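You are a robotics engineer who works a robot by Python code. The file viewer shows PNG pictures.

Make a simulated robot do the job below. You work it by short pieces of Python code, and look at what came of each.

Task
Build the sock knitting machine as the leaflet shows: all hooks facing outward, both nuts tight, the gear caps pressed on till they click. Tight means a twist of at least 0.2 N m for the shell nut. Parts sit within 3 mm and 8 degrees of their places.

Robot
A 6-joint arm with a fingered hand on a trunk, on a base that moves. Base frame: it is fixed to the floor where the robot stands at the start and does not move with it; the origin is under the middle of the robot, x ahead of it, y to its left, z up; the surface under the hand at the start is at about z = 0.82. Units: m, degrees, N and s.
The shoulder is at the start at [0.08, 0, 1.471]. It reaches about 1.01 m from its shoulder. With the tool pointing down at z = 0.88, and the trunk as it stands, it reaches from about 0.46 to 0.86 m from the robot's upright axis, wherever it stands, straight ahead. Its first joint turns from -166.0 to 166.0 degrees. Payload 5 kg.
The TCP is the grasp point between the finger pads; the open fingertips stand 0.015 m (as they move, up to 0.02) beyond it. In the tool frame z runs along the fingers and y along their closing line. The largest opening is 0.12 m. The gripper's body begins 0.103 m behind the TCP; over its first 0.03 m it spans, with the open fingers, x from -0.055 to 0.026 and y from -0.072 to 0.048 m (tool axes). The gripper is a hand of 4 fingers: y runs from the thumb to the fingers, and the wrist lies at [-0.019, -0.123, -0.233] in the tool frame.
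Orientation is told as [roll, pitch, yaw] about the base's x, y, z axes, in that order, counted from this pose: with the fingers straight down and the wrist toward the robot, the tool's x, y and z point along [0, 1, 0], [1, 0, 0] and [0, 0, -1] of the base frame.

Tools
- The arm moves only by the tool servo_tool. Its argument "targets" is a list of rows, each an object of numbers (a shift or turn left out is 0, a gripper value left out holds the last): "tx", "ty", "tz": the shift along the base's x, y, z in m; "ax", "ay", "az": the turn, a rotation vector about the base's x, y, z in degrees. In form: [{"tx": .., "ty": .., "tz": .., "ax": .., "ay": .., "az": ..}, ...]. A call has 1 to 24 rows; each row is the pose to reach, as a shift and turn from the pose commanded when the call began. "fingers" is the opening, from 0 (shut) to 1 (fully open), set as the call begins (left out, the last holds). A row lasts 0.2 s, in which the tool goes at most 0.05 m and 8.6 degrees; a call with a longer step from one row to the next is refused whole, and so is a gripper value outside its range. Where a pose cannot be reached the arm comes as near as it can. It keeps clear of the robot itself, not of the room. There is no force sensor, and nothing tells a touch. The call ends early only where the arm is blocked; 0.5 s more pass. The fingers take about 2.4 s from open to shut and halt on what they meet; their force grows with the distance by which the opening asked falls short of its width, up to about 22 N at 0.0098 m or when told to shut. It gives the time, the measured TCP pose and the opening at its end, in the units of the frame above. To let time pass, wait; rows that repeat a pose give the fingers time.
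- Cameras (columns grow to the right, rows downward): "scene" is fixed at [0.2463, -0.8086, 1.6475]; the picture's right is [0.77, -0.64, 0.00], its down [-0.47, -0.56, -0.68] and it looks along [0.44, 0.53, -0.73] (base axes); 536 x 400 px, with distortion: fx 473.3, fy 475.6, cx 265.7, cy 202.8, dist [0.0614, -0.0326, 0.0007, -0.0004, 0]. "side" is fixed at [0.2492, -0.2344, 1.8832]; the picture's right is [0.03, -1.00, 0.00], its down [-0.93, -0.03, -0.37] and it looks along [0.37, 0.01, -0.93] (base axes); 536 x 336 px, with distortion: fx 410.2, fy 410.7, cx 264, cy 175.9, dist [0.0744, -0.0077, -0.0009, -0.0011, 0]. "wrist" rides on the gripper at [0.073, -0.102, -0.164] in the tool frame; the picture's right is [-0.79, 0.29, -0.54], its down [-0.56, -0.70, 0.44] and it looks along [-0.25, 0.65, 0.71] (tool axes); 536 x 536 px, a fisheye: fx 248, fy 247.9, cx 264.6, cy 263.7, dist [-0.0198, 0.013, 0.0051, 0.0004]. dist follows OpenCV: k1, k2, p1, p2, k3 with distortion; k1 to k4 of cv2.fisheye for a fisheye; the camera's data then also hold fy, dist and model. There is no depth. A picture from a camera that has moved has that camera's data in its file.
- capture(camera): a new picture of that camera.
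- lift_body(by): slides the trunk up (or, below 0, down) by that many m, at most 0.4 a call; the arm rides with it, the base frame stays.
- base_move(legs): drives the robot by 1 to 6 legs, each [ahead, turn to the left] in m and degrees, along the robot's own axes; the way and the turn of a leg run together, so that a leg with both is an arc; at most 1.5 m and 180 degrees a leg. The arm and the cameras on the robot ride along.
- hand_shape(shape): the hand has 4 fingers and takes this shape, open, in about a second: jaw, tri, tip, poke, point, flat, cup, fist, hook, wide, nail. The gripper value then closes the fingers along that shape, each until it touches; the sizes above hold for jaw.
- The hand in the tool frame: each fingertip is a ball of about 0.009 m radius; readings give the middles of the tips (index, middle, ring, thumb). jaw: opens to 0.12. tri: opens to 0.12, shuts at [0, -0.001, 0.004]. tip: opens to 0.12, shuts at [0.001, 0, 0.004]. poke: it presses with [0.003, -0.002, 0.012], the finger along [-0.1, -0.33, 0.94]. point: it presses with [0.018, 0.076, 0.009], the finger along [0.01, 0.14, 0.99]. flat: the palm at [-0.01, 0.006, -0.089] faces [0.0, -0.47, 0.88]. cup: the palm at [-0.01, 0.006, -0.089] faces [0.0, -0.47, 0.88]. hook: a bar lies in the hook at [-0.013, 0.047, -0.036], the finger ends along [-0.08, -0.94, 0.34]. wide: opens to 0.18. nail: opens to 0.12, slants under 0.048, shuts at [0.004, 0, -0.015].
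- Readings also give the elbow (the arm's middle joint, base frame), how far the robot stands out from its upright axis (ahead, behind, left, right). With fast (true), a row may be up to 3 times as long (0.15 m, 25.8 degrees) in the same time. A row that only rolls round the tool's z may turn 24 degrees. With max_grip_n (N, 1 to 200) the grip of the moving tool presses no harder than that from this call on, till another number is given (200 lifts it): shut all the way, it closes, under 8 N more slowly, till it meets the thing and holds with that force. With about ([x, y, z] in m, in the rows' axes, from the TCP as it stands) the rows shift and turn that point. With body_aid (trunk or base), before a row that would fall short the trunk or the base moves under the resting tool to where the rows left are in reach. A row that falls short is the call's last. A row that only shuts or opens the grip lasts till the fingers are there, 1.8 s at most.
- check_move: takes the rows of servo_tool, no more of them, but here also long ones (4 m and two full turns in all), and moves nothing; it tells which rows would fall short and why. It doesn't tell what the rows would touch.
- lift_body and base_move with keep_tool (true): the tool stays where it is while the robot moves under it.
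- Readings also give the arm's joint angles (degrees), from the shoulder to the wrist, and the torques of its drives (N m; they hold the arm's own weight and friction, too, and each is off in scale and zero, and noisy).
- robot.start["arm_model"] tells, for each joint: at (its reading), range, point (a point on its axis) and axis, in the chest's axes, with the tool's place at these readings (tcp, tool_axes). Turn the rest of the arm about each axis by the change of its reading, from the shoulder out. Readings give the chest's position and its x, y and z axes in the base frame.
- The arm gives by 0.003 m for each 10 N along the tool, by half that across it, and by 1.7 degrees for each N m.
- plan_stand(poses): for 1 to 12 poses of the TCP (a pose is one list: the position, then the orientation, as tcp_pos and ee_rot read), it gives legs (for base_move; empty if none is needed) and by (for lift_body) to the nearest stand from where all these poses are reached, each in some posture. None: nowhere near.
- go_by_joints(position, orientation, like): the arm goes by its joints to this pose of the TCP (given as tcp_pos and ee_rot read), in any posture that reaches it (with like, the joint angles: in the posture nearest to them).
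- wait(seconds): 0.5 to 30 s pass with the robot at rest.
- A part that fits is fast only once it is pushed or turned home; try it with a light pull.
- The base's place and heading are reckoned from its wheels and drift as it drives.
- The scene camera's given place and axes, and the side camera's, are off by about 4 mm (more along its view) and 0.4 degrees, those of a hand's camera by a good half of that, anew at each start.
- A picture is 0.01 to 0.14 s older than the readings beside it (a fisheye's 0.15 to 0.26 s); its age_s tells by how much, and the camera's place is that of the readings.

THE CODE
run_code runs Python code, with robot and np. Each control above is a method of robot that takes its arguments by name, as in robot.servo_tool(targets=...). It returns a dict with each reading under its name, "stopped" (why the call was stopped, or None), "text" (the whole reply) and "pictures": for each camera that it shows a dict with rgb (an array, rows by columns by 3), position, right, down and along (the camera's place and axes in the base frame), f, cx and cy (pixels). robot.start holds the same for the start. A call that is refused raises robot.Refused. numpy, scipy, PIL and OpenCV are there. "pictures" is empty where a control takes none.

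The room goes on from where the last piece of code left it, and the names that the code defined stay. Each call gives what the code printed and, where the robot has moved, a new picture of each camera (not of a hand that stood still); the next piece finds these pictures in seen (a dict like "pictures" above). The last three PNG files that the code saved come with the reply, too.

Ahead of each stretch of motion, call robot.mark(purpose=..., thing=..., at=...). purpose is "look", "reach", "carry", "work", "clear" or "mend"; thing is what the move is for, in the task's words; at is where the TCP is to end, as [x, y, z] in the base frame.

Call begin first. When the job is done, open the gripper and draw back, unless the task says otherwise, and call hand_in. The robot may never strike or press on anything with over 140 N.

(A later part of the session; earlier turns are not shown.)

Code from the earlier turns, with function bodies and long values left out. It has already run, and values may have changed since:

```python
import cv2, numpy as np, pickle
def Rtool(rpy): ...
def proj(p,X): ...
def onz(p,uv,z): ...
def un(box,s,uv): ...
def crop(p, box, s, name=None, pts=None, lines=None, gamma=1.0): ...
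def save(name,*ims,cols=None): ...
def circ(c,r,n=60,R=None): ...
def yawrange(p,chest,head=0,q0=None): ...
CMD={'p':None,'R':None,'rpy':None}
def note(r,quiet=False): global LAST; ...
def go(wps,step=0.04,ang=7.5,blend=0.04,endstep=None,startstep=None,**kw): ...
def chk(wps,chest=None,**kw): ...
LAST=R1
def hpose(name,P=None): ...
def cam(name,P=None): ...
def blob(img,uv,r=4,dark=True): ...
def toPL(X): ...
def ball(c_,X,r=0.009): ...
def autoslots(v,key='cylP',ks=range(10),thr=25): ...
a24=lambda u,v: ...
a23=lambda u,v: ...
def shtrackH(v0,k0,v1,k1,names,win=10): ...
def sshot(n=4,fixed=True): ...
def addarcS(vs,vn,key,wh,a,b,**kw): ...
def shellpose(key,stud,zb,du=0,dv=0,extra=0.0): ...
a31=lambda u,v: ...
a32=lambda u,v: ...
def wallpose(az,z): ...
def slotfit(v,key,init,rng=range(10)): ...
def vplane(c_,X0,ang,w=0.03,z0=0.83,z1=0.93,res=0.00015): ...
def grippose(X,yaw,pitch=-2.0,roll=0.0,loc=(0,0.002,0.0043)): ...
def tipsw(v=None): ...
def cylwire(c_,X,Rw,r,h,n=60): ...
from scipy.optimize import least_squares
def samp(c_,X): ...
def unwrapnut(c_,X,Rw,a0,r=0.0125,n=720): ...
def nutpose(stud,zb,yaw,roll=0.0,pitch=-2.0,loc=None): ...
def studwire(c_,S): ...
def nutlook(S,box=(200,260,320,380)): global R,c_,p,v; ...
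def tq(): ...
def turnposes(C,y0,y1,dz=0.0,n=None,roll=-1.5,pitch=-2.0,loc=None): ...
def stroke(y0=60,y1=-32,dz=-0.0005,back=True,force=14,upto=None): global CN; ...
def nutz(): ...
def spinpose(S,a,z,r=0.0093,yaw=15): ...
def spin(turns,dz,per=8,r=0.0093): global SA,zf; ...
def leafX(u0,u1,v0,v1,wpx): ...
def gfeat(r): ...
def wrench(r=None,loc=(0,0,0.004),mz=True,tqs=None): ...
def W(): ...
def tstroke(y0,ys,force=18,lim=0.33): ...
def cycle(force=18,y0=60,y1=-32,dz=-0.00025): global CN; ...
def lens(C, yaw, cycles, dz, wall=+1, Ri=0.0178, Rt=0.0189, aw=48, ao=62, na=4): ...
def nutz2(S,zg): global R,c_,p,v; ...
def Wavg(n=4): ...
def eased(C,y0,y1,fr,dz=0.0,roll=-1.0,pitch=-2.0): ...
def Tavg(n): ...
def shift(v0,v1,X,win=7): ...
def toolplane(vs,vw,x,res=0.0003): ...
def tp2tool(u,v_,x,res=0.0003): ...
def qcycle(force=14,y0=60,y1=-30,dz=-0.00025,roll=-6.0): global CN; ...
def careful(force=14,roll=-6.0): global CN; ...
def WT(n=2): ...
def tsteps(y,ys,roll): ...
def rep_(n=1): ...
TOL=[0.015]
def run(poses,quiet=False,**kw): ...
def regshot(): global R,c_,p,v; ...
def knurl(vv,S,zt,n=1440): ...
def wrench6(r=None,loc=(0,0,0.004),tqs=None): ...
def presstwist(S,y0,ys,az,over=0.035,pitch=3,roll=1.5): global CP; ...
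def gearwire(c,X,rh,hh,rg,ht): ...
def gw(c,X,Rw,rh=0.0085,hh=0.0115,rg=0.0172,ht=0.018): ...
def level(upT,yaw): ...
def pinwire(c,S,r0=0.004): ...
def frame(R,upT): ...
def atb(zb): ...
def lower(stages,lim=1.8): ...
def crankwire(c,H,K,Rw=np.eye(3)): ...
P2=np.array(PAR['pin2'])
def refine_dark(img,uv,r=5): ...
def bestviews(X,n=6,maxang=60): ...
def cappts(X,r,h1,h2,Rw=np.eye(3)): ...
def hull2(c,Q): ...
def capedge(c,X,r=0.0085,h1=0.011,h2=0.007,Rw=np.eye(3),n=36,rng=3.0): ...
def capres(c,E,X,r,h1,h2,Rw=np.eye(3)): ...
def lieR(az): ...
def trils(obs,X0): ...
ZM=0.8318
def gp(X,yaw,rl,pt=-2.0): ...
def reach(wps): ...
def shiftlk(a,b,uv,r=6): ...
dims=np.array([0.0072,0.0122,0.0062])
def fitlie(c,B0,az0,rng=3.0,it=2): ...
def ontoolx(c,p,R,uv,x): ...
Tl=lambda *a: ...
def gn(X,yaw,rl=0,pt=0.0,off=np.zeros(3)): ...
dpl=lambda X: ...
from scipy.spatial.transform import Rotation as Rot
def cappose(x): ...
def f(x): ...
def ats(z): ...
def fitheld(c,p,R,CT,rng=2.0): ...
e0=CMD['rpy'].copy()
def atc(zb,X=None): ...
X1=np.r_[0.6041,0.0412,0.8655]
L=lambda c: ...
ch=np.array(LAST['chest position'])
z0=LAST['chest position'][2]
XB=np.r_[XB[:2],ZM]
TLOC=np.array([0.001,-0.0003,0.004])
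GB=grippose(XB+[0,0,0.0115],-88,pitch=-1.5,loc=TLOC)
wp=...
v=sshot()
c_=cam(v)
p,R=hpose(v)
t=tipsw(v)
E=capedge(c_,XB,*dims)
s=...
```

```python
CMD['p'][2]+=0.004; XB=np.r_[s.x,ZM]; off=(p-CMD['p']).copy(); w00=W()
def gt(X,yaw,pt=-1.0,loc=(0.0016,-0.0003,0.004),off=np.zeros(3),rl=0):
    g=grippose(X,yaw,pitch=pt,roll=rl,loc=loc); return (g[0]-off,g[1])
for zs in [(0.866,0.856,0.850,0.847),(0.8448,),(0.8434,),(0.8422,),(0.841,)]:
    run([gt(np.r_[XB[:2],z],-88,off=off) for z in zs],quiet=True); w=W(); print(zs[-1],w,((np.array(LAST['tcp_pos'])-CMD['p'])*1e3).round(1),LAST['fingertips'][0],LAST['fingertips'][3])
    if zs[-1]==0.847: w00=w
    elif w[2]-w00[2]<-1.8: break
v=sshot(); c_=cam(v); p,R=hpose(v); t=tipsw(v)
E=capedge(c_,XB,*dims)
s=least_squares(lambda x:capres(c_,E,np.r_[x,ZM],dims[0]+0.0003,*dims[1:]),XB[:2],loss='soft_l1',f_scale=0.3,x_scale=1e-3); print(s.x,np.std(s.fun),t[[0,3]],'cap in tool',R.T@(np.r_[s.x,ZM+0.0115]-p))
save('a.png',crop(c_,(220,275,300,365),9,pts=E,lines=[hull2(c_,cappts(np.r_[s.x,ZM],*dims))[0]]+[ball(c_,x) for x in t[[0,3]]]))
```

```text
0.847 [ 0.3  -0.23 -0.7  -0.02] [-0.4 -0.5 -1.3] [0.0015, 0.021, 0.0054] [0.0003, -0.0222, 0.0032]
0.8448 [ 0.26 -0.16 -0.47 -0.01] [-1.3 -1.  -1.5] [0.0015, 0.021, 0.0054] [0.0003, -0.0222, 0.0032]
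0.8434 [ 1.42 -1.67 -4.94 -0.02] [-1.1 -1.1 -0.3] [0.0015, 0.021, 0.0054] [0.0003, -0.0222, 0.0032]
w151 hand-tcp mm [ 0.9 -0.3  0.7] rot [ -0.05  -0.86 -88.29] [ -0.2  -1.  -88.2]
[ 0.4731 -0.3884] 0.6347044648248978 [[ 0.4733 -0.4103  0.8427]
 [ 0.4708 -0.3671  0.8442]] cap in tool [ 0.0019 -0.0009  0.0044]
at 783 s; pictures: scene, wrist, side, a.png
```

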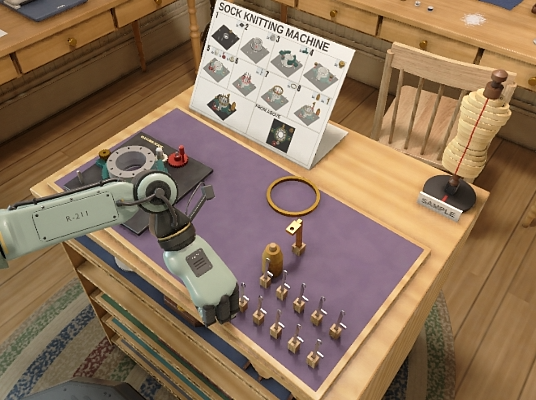

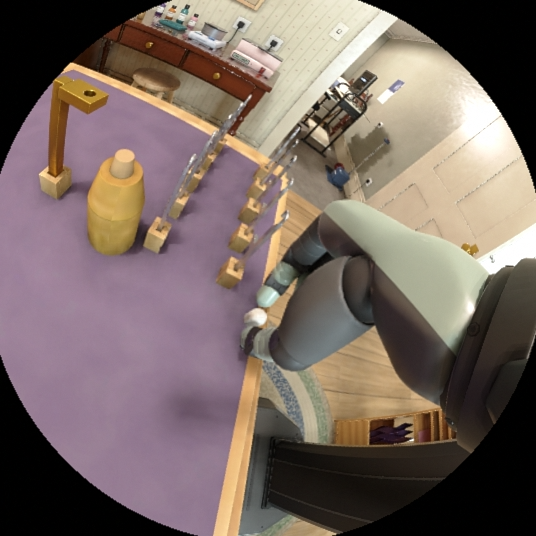

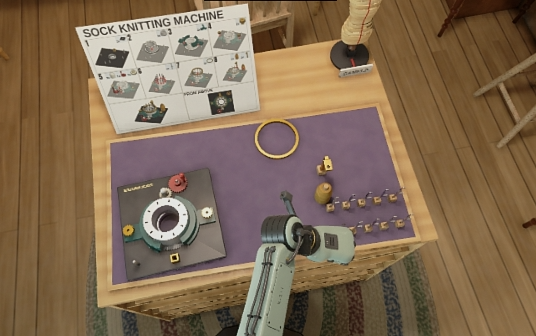

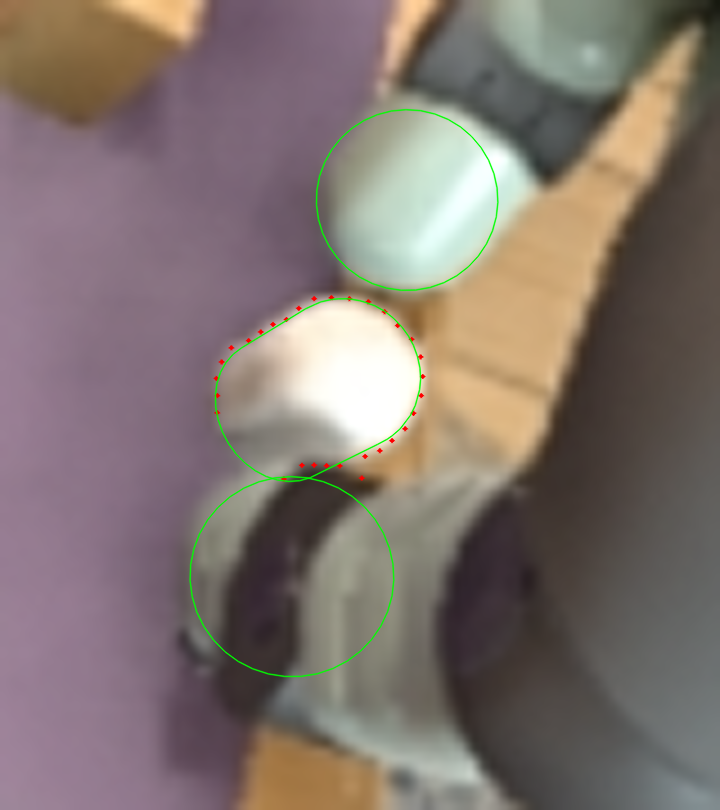

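```python
vpre=v; XB=np.r_[s.x,ZM]; off=(p-CMD['p']).copy(); off[2]=-0.001
g=gt(np.r_[XB[:2],0.8431],-88,pt=-1.8,loc=(0.0016,-0.0006,0.004),off=off); print(g[0]-CMD['p'])
run([g],quiet=True)
run([g],fingers=0.0,max_grip_n=3); note(robot.wait(seconds=0.5),quiet=True)
v=sshot(); c1=cam(v); p1,R1=hpose(v); print(LAST['grip_width'],LAST['fingertips'],W())
CT=np.array([0.0017,-0.0009,0.0043])+R1.T@np.array([0,0,-0.0115])
run([(CMD['p']+np.array([0.0015,0.001,0.003])*k,CMD['rpy']) for k in (1,2)])
v=sshot(); c_=cam(v); p,R=hpose(v); print(LAST['grip_width'],LAST['fingertips'],W())
save('a.png',crop(c1,(235,290,285,340),14,lines=[hull2(c1,cappts(p1+R1@CT,*dims))[0]]),crop(c_,(235,290,285,340),14,lines=[hull2(c_,cappts(p+R@CT,*dims))[0]]))
```

```text
[0.0003 0.0004 0.0001]
t 784.4 stop None tcp [0.4722, -0.387, 0.8476] [0.1, -1.2, -88.2] err mm [-0.3  0.9 -0.5] w 0.0061 q [23.7, -4.8, 0.0, 91.0, -38.0, -79.1, 82.4] tq [1.73, 8.07, -0.25, 8.03, -0.93, 0.09, 0.06] chest z 1.5485
  TEXT: ["joints allow a turn about the tool's z of: [100.0, -230.0]"]
w152 hand-tcp mm [ 0.8 -0.5  1. ] rot [  0.08  -1.19 -88.26] [  0.1  -1.2 -88.3]
0.0057 [[0.0018, 0.0098, 0.0051], [-0.0114, -0.0035, -0.0615], [-0.0332, -0.0074, -0.072], [-0.0015, -0.0187, 0.0045]] [ 0.45 -4.27 -7.51  0.01]
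t 786.1 stop None tcp [0.4759, -0.386, 0.8518] [0.0, -1.5, -88.3] err mm [ 0.4 -0.1 -2.3] w 0.0051 q [23.0, -4.5, 0.0, 91.2, -38.3, -79.9, 82.6] tq [-0.18, 10.72, -0.11, 9.58, -0.89, 0.16, 0.08] chest z 1.5491
  TEXT: ["joints allow a turn about the tool's z of: [100.0, -230.0]"]
w153 hand-tcp mm [-0.2  0.2  0.1] rot [ -0.02  -1.42 -88.22] [  0.   -1.5 -88.3]
0.0051 [[0.0022, 0.0114, 0.0043], [-0.0114, -0.0035, -0.0615], [-0.0332, -0.0074, -0.072], [0.0002, -0.0188, 0.0037]] [ 0.18 -0.23 -0.53  0.01]
at 787 s; pictures: scene, wrist, side, a.png
```

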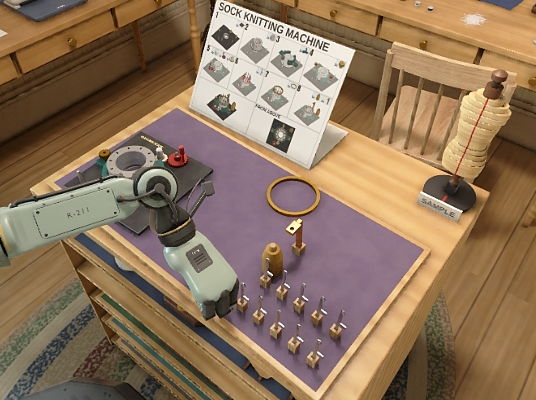

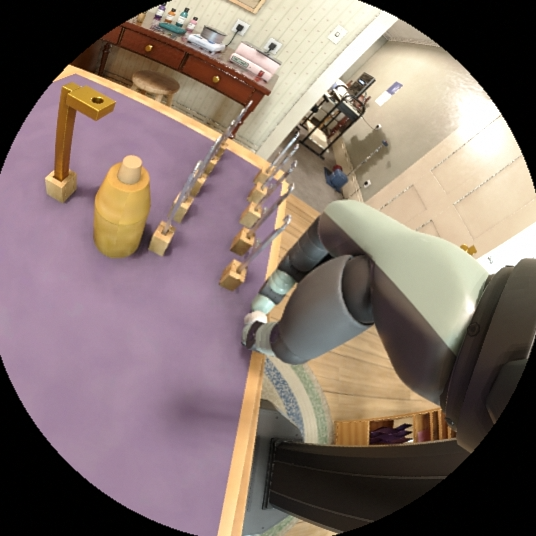

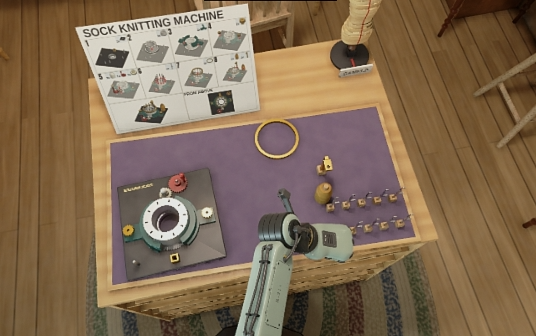

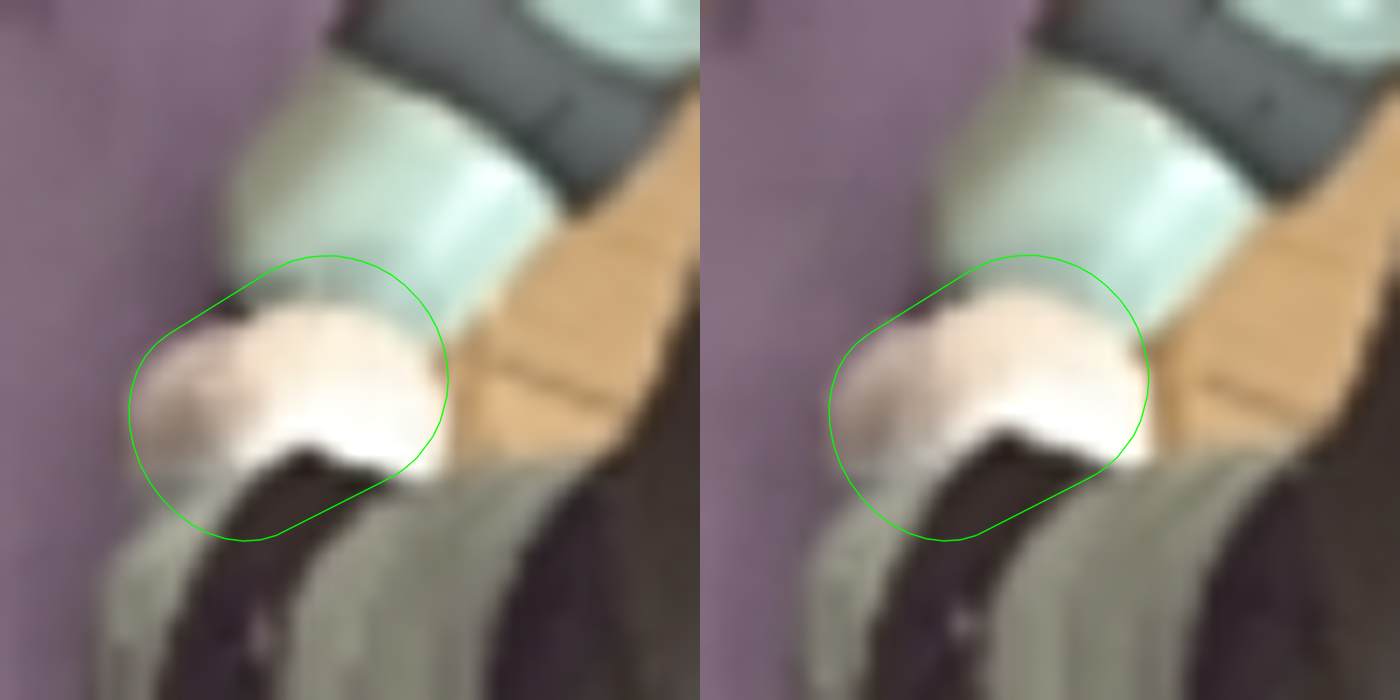

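```python
c153=c_; PT2=np.array([0.6351,0.0118,0.8756]); e0=np.array([0,-1.8,17.]); CT1=CT+np.array([0,-0.002,0]); off=np.array([0,0,-0.001])
def atc(zb,X=PT2): return (np.r_[X[:2],zb]-Rtool(e0)@CT1-off,e0)
robot.mark(purpose='carry',thing='gear cap',at=[float(x) for x in atc(0.867)[0]])
wp=[(np.array([0.482,-0.355,0.885]),np.array([0,-1.8,-84])),(np.array([0.56,-0.19,0.93]),np.array([0,-1.8,-32])),atc(0.912),atc(0.8805)]
print(chk(wp))
go(wp,step=0.04,ang=8,startstep=0.01,endstep=0.005,blend=0.02)
regshot(); print(LAST['grip_width'],LAST['fingertips'],W(),p-CMD['p'])
Xb=p+R@CT1
save('a.png',crop(c_,(225,285,295,355),11,lines=[hull2(c_,cappts(Xb,*dims))[0],proj(c_,circ(PT2,0.0017)),proj(c_,circ(np.r_[PT2[:2],0.8635],0.0085))]),crop(c_,(225,285,295,355),11))
```

```text
rows 17 max ik err 0.0 qmin [ -7.  -8.   0.  85. -38. -83.   4.] qmax [ 21.   7.   0. 106.  -2. -54.  81.] max dq 6.8
True
t 790.4 stop None tcp [0.6375, 0.0114, 0.8946] [0.0, -1.5, 16.6] err mm [-0.6  0.4 -2.8] w 0.0051 q [-7.7, 7.4, 0.0, 84.8, -3.0, -53.8, 4.8] tq [1.09, 16.83, -0.04, 11.51, 0.15, 1.22, 0.02] chest z 1.5492
  TEXT: ["joints allow a turn about the tool's z of: [120.0, -110.0]"]
w154 hand-tcp mm [ 0.2 -0.2  1.5] rot [-0.01 -1.53 16.54] [ 0.  -1.6 16.5]
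0.0051 [[0.0013, 0.011, 0.0059], [-0.0114, -0.0035, -0.0615], [-0.0332, -0.0074, -0.072], [0.0002, -0.0188, 0.0037]] [-0.45 -0.16  0.11 -0.05] [ 0.      0.0003 -0.0017]
at 791 s; pictures: scene, wrist, side, a.png
```

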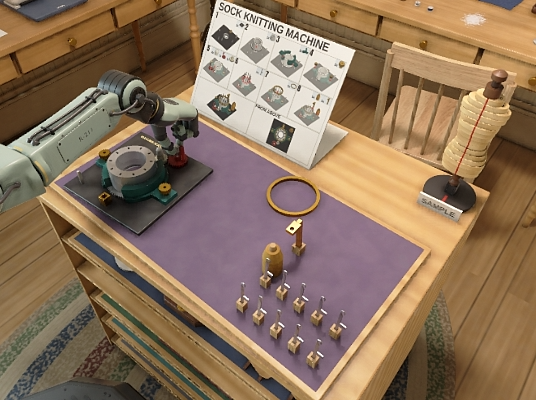

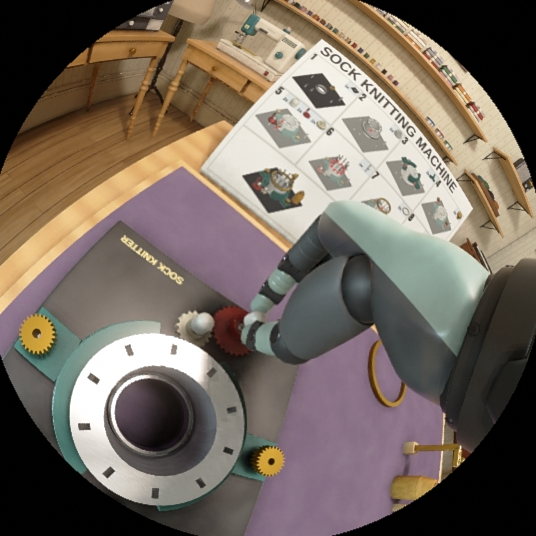

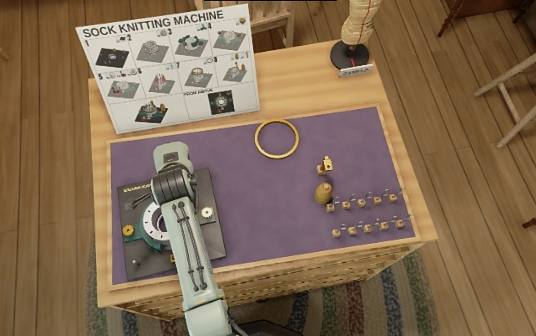

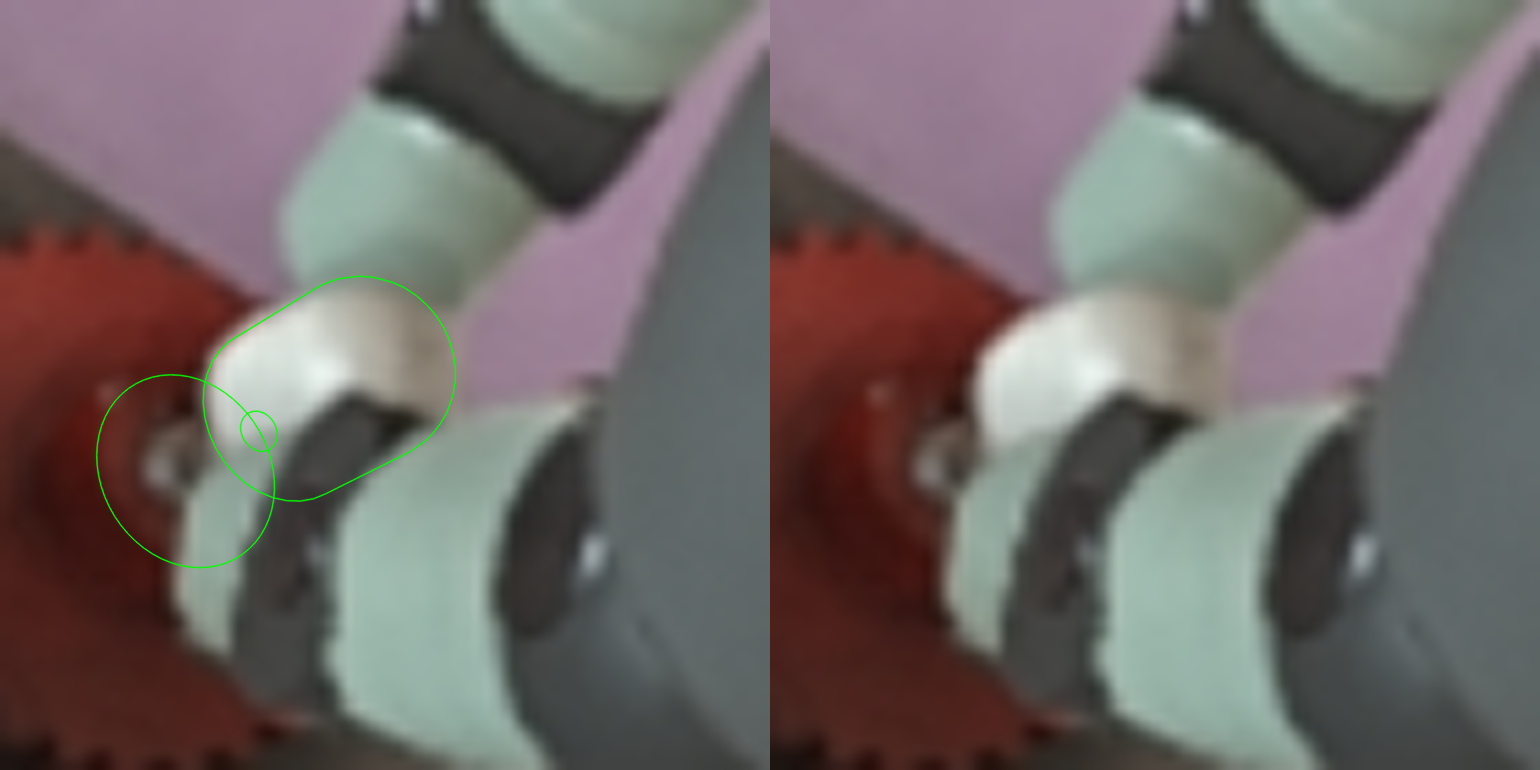

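```python
def fittilt(c,p,R,E,CT,zs=0.0007):
    def pose(x):
        Rw=Rot.from_rotvec(R@np.r_[x[3]*1e3*np.pi/180,x[4]*1e3*np.pi/180,0]).as_matrix(); G=p+R@(CT+x[:3])+[0,0,0.0115]; return G-Rw[:,2]*0.0115,Rw
    def f(x):
        X,Rw=pose(x); return np.r_[capres(c,E,X,dims[0]+0.0002,*dims[1:],Rw)/0.25,x[2]/zs,x[3]/0.008,x[4]/0.003]
    s=least_squares(f,np.zeros(5),x_scale=1e-3,loss='soft_l1'); print('fit',(s.x*1e3).round(2),np.std(s.fun[:-3])*0.25); return pose(s.x)
bx=(225,285,295,355)
E=np.array([un(bx,11,q) for q in [(213,445),(207,420),(205,385),(215,352),(240,328),(280,308),(320,292),(360,286),(400,292),(435,318),(455,355),(460,395)]])
Xb,Rw=fittilt(c_,p,R,E,CT1); print(Xb,(Xb-PT2)*1e3,R.T@Rw[:,2])
E2=capedge(c_,Xb,*dims,Rw=Rw,n=60,rng=1.5); ce=proj(c_,Xb[None]+[0,0,0.009])[0]; a=np.degrees(np.arctan2(E2[:,1]-ce[1],E2[:,0]-ce[0])); E2=E2[(a>155)|(a<0)]
Xb2,Rw2=fittilt(c_,p,R,E2,CT1); print(Xb2,(Xb2-PT2)*1e3,R.T@Rw2[:,2])
c153=cam('w153'); p3,R3=hpose('w153'); E3=capedge(c153,p3+R3@(R.T@(Xb-p)),*dims,n=60,rng=1.8); a=np.degrees(np.arctan2(E3[:,1]-ce[1],E3[:,0]-ce[0])); E3=E3[(a>155)|(a<0)]; fittilt(c153,p3,R3,E3,CT1)
save('a.png',crop(c_,(238,303,274,335),22,pts=E2,lines=[hull2(c_,cappts(Xb2,*dims,Rw=Rw2))[0]]))
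c=cam('w154'); print(onz(c,blob(c['rgb'],proj(c,np.array([[0.6041,0.0412,0.879]]))[0],r=1,dark=False),0.879) if False else '')
E1=capedge(c_,X1,*dims); s=least_squares(lambda x:capres(c_,E1,np.r_[x,0.866],dims[0]+0.0003,*dims[1:]),X1[:2],loss='soft_l1',f_scale=0.3,x_scale=1e-3); print('cap1 seen at',s.x)
```

```text
fit [-0.4  -0.72 -0.09 -6.51  1.72] 0.10736432096128627
[0.6356 0.0122 0.8799] [0.5438 0.4061 4.3385] [-0.0321 -0.0848 -0.9959]
fit [  0.3   -1.81   0.03 -16.51  -2.9 ] 0.1723341058834859
[0.6365 0.0122 0.8802] [1.4483 0.4412 4.5915] [ 0.0478 -0.2565 -0.9653]
fit [-0.62 -0.61 -0.15 -9.64  1.36] 0.17799584814287595

cap1 seen at [0.6045 0.0409]
at 791 s; pictures: a.png
```

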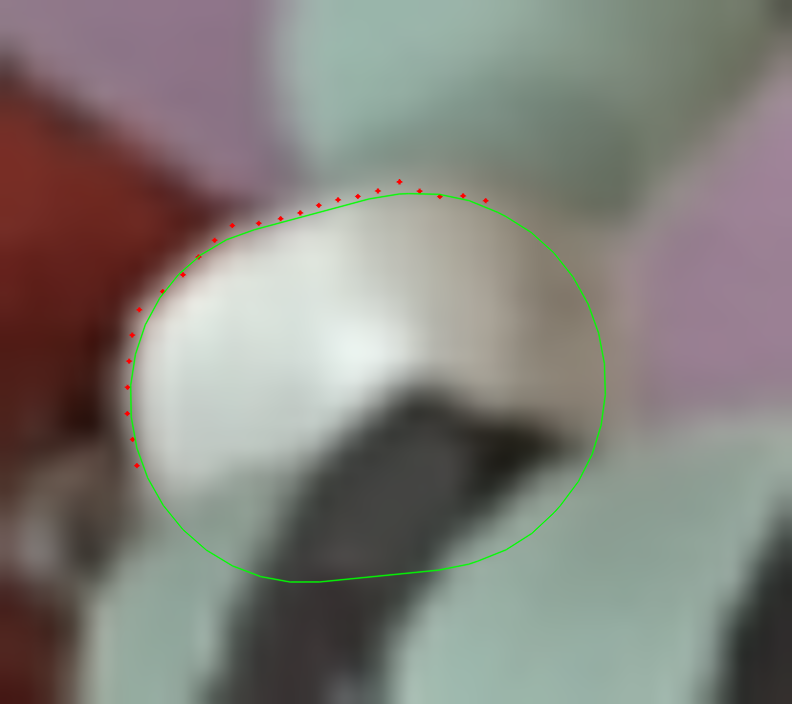

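```python
Xb=Xb*0.7+Xb2*0.3; CT1=R.T@(Xb-p); off=(p-CMD['p']).copy()
dR=R@Rtool(CMD['rpy']).T
e0=np.array([0.5,3.8,17.]); P0=np.r_[PT2[:2],0.88]-dR@Rtool(e0)@CT1-off; zoff=P0[2]-0.88; w00=W()
run([((atb(0.88)[0]+CMD['p'])/2,(e0+CMD['rpy'])/2),atb(0.8785)],quiet=True)
regshot(); Xb=p+R@CT1; print(Xb,(Xb-PT2)*1e3); P0[:2]-=0.8*(Xb-PT2)[:2]; w00=W()
hit=lower([[0.8765,0.8745,0.8725],[0.871,0.8695]],lim=1.3)
regshot(); Xb=p+R@CT1; print(hit,Xb,LAST['fingertips'])
save('a.png',crop(c_,(225,285,295,355),11,lines=[hull2(c_,cappts(Xb,*dims))[0],proj(c_,circ(np.r_[PT2[:2],0.8635],0.0085))]),crop(c_,(225,285,295,355),11,gamma=0.7))
```

```text
w155 hand-tcp mm [-0.4 -0.4  0.3] rot [ 0.4   3.94 16.61] [ 0.5  3.6 16.5]
[0.6356 0.0122 0.8785] [0.5102 0.3685 2.9455]
zb 0.8725 [ 0.3 -0.5 -1.5] [-0.23 -0.21 -1.5   0.03] 0.0051
zb 0.8695 [ 0.   0.4 -1.6] [ 0.71  0.24 -2.64  0.05] 0.0051
w156 hand-tcp mm [-0.2 -0.1  0.4] rot [ 0.38  3.83 16.5 ] [ 0.5  3.6 16.5]
False [0.6352 0.0116 0.8703] [[0.0013, 0.011, 0.0059], [-0.0114, -0.0035, -0.0615], [-0.0332, -0.0074, -0.072], [0.0002, -0.0188, 0.0037]]
at 794 s; pictures: scene, wrist, side, a.png
```

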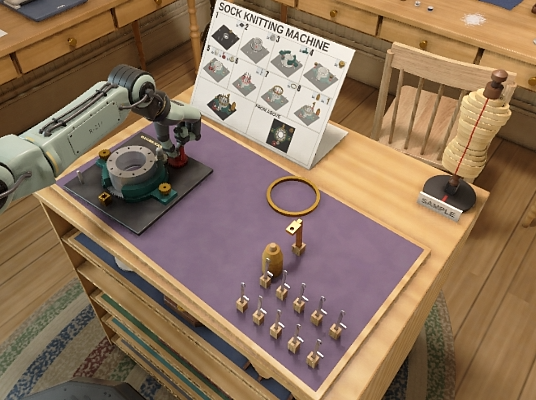

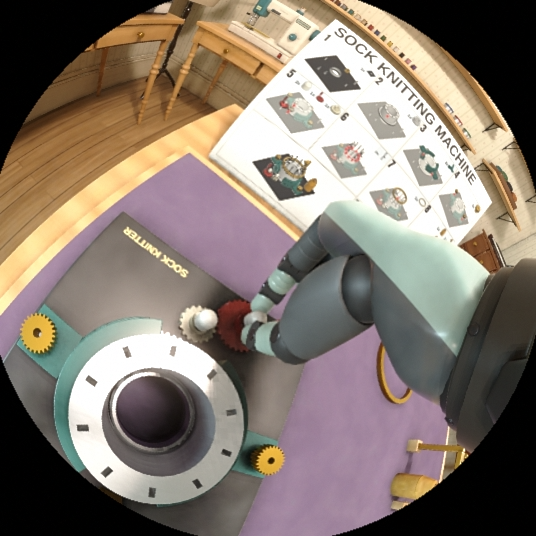

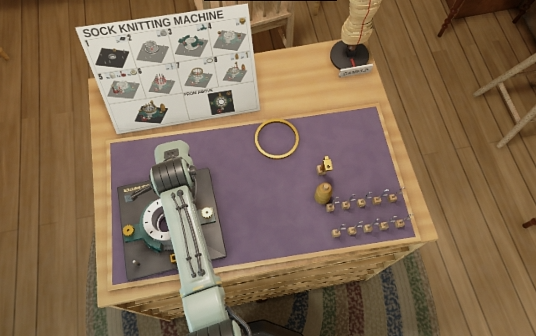

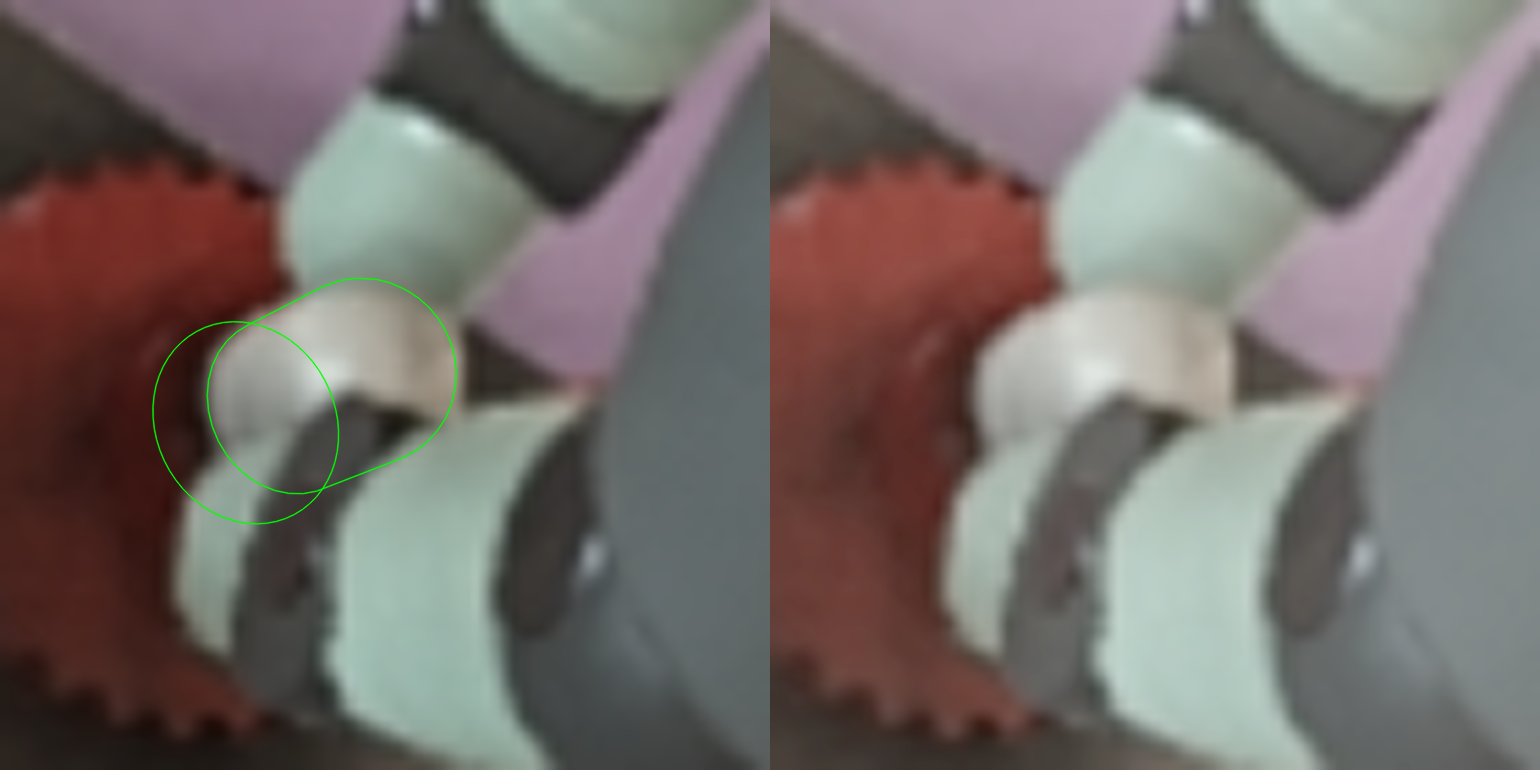

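```python
print(w00); w00=W(); hit=lower([[0.868,0.8665]],lim=2)
regshot(); Xb=p+R@CT1; print(hit,Xb); im1=crop(c_,(225,285,295,355),10,lines=[hull2(c_,cappts(Xb,*dims))[0]],gamma=0.7)
robot.mark(purpose='work',thing='gear cap',at=[0.635,0.012,0.898])
run([(CMD['p'],CMD['rpy'])]*2,fingers=0.18)
e0=np.array([0,-1.0,17.]); off=(p-CMD['p']).copy(); off[2]=-0.001
gP=lambda z:gt(np.r_[PT2[:2],z],17,pt=-1.0,loc=(0.001,-0.0015,0.004),off=off)
go([gP(0.9005)],step=0.012,startstep=0.005)
regshot(); X2=np.r_[PT2[:2],0.866]; vref=v
save('a.png',im1,crop(c_,(215,290,285,360),10,lines=[hull2(c_,cappts(X2,*dims))[0]],gamma=0.7)); print(p,LAST['fingertips'],W())
```

```text
[ 0.18  0.11 -2.13  0.06]
zb 0.8665 [-0.1  0.6 -0.5] [ 0.69  0.03 -2.27 -0.  ] 0.0051
w157 hand-tcp mm [-1.  -0.3 -1.2] rot [ 0.4   3.79 16.47] [ 0.5  3.6 16.5]
False [0.6353 0.0117 0.8676]
t 797.1 stop None tcp [0.6383, 0.0111, 0.8832] [0.5, 3.6, 16.5] err mm [-0.1  0.5 -0.4] w 0.023 q [-7.2, 10.7, 0.0, 80.2, -1.8, -57.7, 4.1] tq [0.29, 18.63, -0.31, 11.04, 0.13, 1.05, 0.03] chest z 1.5492
  TEXT: ["joints allow a turn about the tool's z of: [100.0, -90.0]"]
t 798.3 stop None tcp [0.6355, 0.0111, 0.904] [-0.1, -0.7, 16.5] err mm [-0.7  0.3 -1.5] w 0.023 q [-7.8, 7.6, 0.0, 86.5, -3.0, -56.5, 4.8] tq [0.29, 17.75, -0.41, 11.26, 0.15, 1.09, 0.06] chest z 1.5492
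  TEXT: ["joints allow a turn about the tool's z of: [120.0, -110.0]"]
w158 hand-tcp mm [0.5 0.1 0.1] rot [-0.15 -0.56 16.51] [-0.1 -0.6 16.5]
[0.6363 0.0112 0.9045] [[0.0008, 0.0203, 0.0048], [-0.0118, -0.0037, -0.0556], [-0.0338, -0.0072, -0.0658], [-0.0007, -0.0212, 0.0037]] [-0.21 -0.17  0.03 -0.02]
at 799 s; pictures: scene, wrist, side, a.png
```

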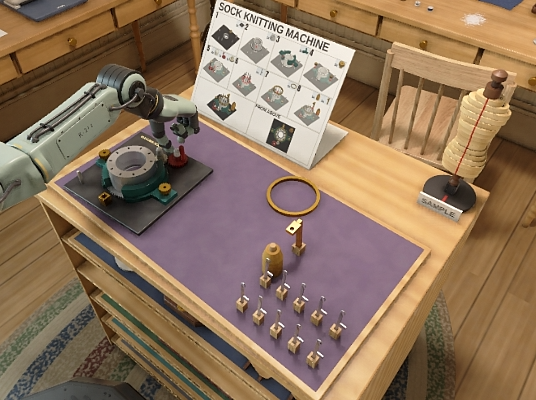

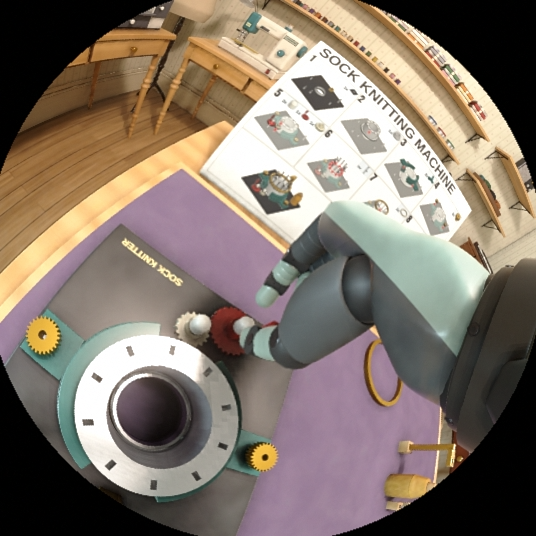

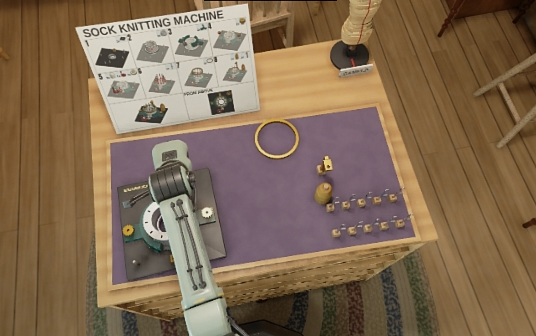

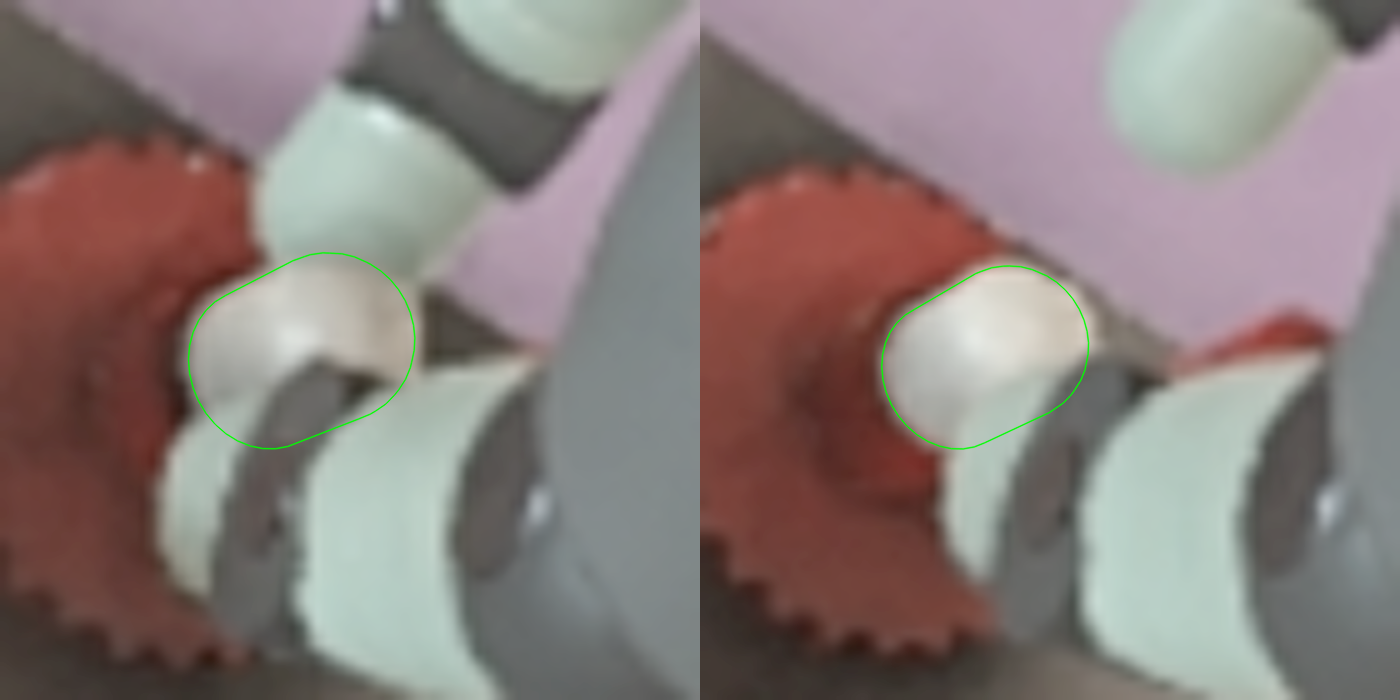

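```python
TOL[0]=0.03
gP=lambda z:gt(np.r_[PT2[:2],z],17,pt=-1.0,loc=(0.0015,-0.0015,0.004),off=np.r_[(p-CMD['p'])[:2]*0+off[:2],off[2]])
run([gP(0.9005)]*3,fingers=0.0,max_grip_n=10); w00=W(); print(LAST['fingertips'])
for z in [0.894,0.889,0.885,0.881,0.877,0.8735]:
    run([gP(z)],quiet=True); w=W(); f_=LAST['fingertips']; print(z,LAST['tcp_pos'],w,LAST['grip_width'],f_[0],f_[3])
    if w[2]<-28 or np.hypot(w[0],w[1])>7 or abs(f_[3][0])>0.005: break
regshot(); print(p)
save('a.png',crop(c_,(215,285,295,365),10,lines=[hull2(c_,cappts(X2,*dims))[0]],gamma=0.7))
```

```text
t 800.5 stop None tcp [0.6369, 0.0094, 0.9041] [-0.1, -0.6, 16.5] err mm [ 0.5 -0.9 -1.4] w 0.0001 q [-7.7, 7.7, 0.0, 86.3, -3.0, -56.5, 4.7] tq [0.29, 17.29, -0.22, 11.25, 0.12, 1.19, 0.08] chest z 1.5492
  TEXT: ["joints allow a turn about the tool's z of: [120.0, -110.0]"]
[[0.0036, 0.0048, 0.0035], [-0.0121, -0.0037, -0.0611], [-0.0334, -0.0079, -0.0702], [-0.0008, -0.0106, 0.0038]]
0.894 [0.6368, 0.0103, 0.8984] [ 0.27  0.03 -0.6  -0.08] 0.0001 [0.0036, 0.0048, 0.0035] [-0.0008, -0.0106, 0.0038]
0.889 [0.6364, 0.0095, 0.8955] [ 0.24 -0.04 -5.87  0.02] 0.0001 [0.0031, 0.005, 0.0051] [-0.0008, -0.0106, 0.0038]
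0.885 [0.637, 0.0103, 0.8941] [  1.1    0.28 -10.99   0.05] 0.0001 [0.0034, 0.0031, 0.0042] [-0.0007, -0.009, 0.0043]
0.881 [0.6373, 0.0104, 0.8937] [  4.55   1.49 -19.52  -0.03] 0.0001 [0.0034, 0.0031, 0.0042] [-0.0013, -0.0107, 0.0043]
0.877 [0.6371, 0.0104, 0.8939] [  5.75   2.62 -26.95   0.04] 0.0001 [0.0034, 0.0031, 0.0042] [-0.0023, -0.0095, 0.004]
0.8735 [0.6373, 0.0107, 0.8936] [  9.37   4.66 -36.11   0.02] 0.0001 [0.0029, 0.002, 0.0047] [-0.0026, -0.0113, 0.0041]
w159 hand-tcp mm [ 0.6  1.6 -0.2] rot [ 0.03 -1.38 16.4 ] [ 0.  -1.6 16.3]
[0.6384 0.0119 0.8935]
at 804 s; pictures: scene, wrist, side, a.png
```

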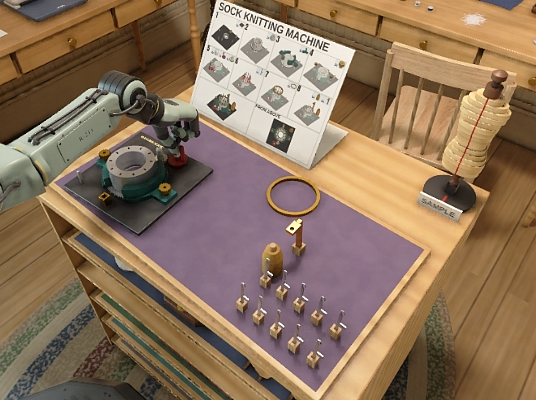

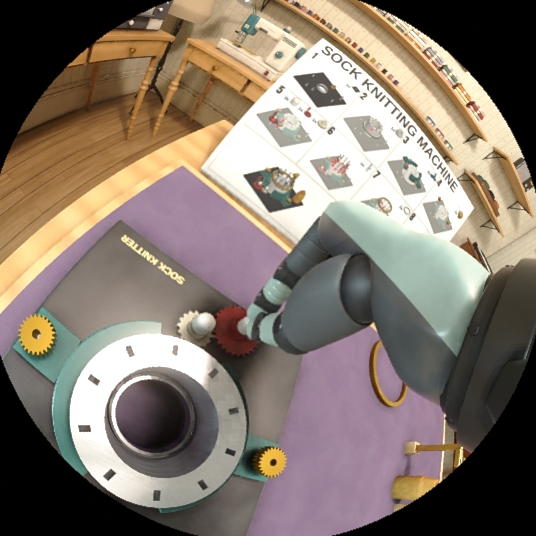

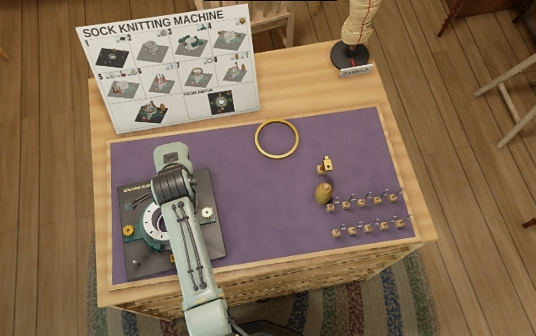

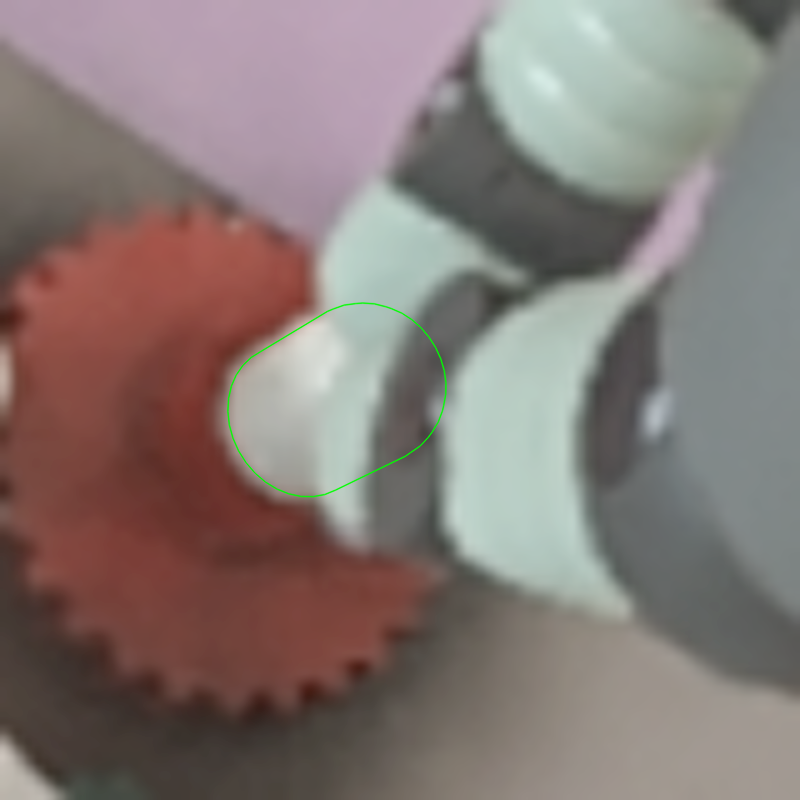

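```python
run([gP(z) for z in (0.884,0.892,0.896)],quiet=True)
run([gP(0.897)]*3,fingers=0.18,max_grip_n=4,quiet=True); TOL[0]=0.015
gQ=lambda z:gt(np.r_[PT2[:2],z],17,pt=-1.5,loc=(0.001,-0.001,0.004),off=off)
go([gQ(0.8762)],step=0.010,endstep=0.004)
run([gQ(0.8762)],fingers=0.0,max_grip_n=4); note(robot.wait(seconds=0.5),quiet=True)
regshot(); ca=c_; wa=W(); print(p,wa,LAST['grip_width'])
run([gQ(z) for z in (0.8785,0.8802)],quiet=True); wb=W()
regshot(); print(p,wb,W(),LAST['grip_width'])
X2[2]=0.8655; L=lambda c:[hull2(c,cappts(X2,*dims))[0]]
save('b.png',crop(ca,(228,290,288,350),12,lines=L(ca),gamma=0.7),crop(c_,(228,290,288,350),12,lines=L(c_),gamma=0.7))
```

```text
t 807.6 stop None tcp [0.6364, 0.0114, 0.8802] [0.1, -1.1, 16.4] err mm [ 0.7  0.8 -1. ] w 0.0194 q [-7.6, 7.6, 0.0, 82.2, -2.8, -51.6, 4.9] tq [-0.04, 16.69, -0.24, 11.23, 0.11, 1.21, 0.09] chest z 1.5491
  TEXT: ["joints allow a turn about the tool's z of: [110.0, -100.0]"]
t 808.9 stop None tcp [0.6339, 0.0115, 0.8796] [0.1, -1.1, 16.4] err mm [-1.8  0.9 -1.6] w 0.0097 q [-7.6, 7.4, 0.0, 82.3, -2.8, -51.6, 5.0] tq [0.39, 18.42, -0.46, 12.09, 0.12, 1.49, 0.08] chest z 1.5491
  TEXT: ["joints allow a turn about the tool's z of: [110.0, -100.0]"]
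w160 hand-tcp mm [ 0.4 -1.8 -0.1] rot [ 0.1  -1.08 16.56] [ 0.1 -1.1 16.4]
[0.6356 0.0109 0.8802] [ 1.03  0.42  0.77 -0.01] 0.0094
w161 hand-tcp mm [-1.5 -0.2 -0.6] rot [ 0.18 -0.99 16.5 ] [ 0.1 -1.1 16.4]
[0.6353 0.0108 0.8821] [-0.52 -0.09  3.91  0.01] [-0.46 -0.24  4.83  0.  ] 0.0089
at 811 s; pictures: scene, wrist, side, b.png
```

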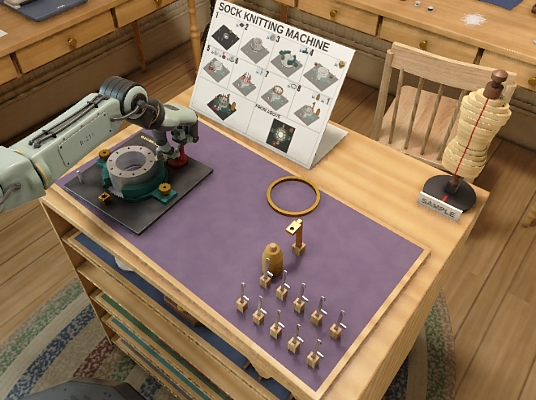

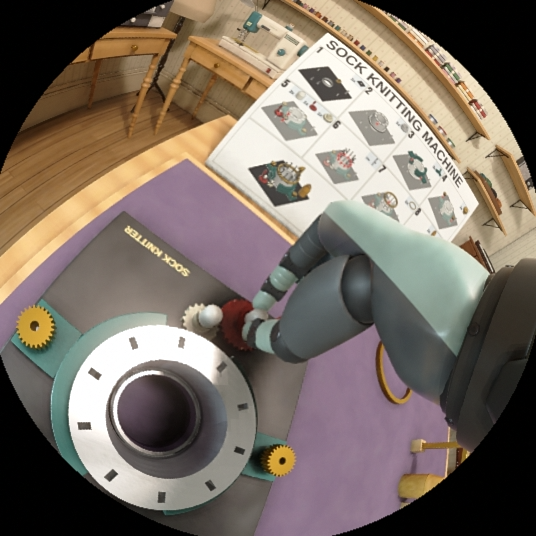

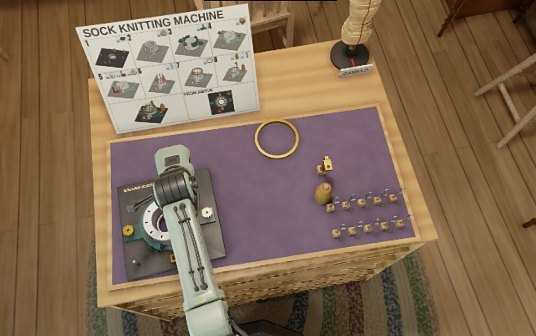

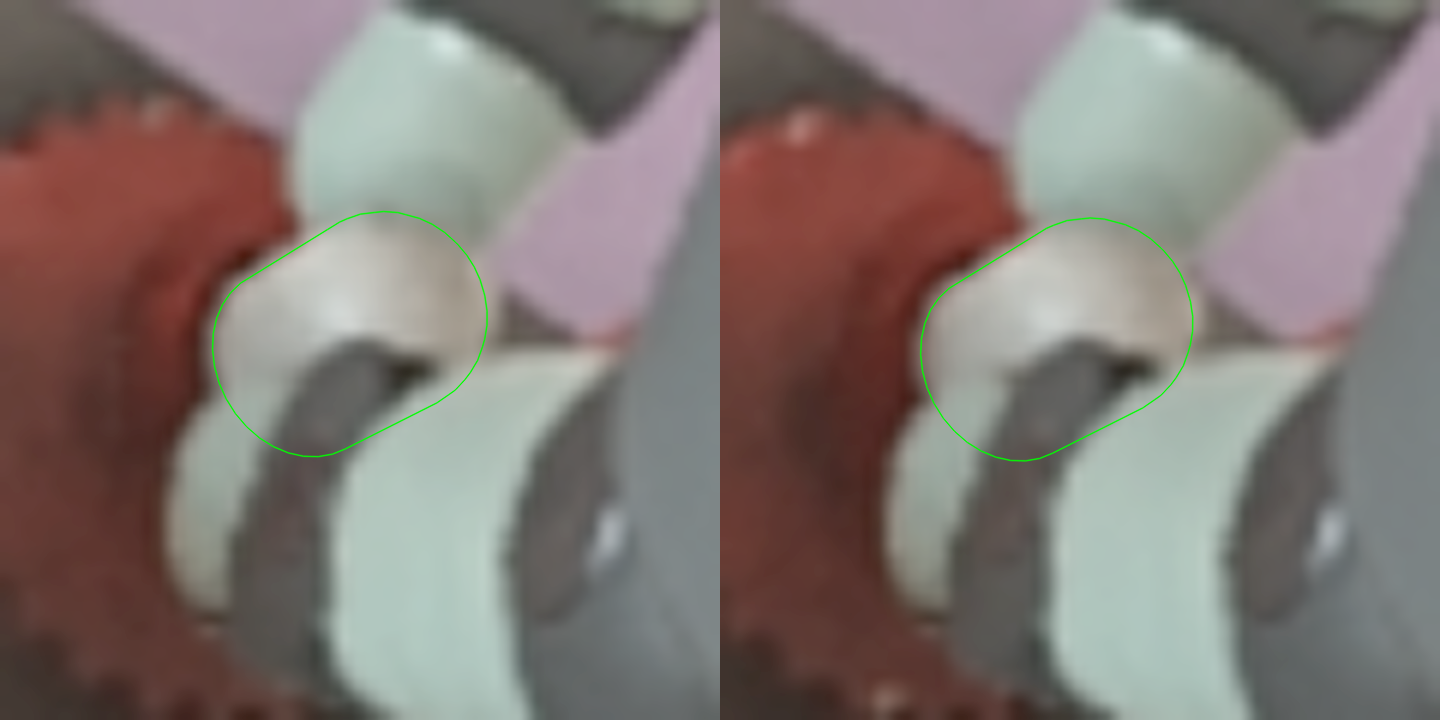

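```python
N0=np.array([[0.513,-0.409],[0.521,-0.45],[0.5285,-0.49],[0.536,-0.531],[0.5415,-0.574],[0.581,-0.396],[0.590,-0.436],[0.596,-0.478],[0.602,-0.521],[0.610,-0.561]])
def nbox(c,ids,m=14):
    Q=np.array([[*N0[i],z] for i in ids for z in (0.832,0.925)]); u=proj(c,Q); return tuple(np.r_[u.min(0)-m,u.max(0)+m].round().astype(int))
ims=[]
for k in ['w62','w63','w151','w64']:
    c=cam(k); b=nbox(c,range(10)); print(k,c['position'].round(3),b); ims.append(crop(c,b,int(760/max(b[2]-b[0],b[3]-b[1]))+0))
save('a.png',*ims[:2]); save('b.png',*ims[2:])
```

```text
w62 [ 0.521 -0.61   1.037] (np.int64(76), np.int64(95), np.int64(264), np.int64(359))
w63 [ 0.521 -0.61   1.014] (np.int64(78), np.int64(71), np.int64(286), np.int64(353))
w151 [ 0.542 -0.282  1.01 ] (np.int64(139), np.int64(81), np.int64(314), np.int64(291))
w64 [ 0.522 -0.61   1.114] (np.int64(74), np.int64(158), np.int64(218), np.int64(371))
at 811 s; pictures: a.png, b.png
```

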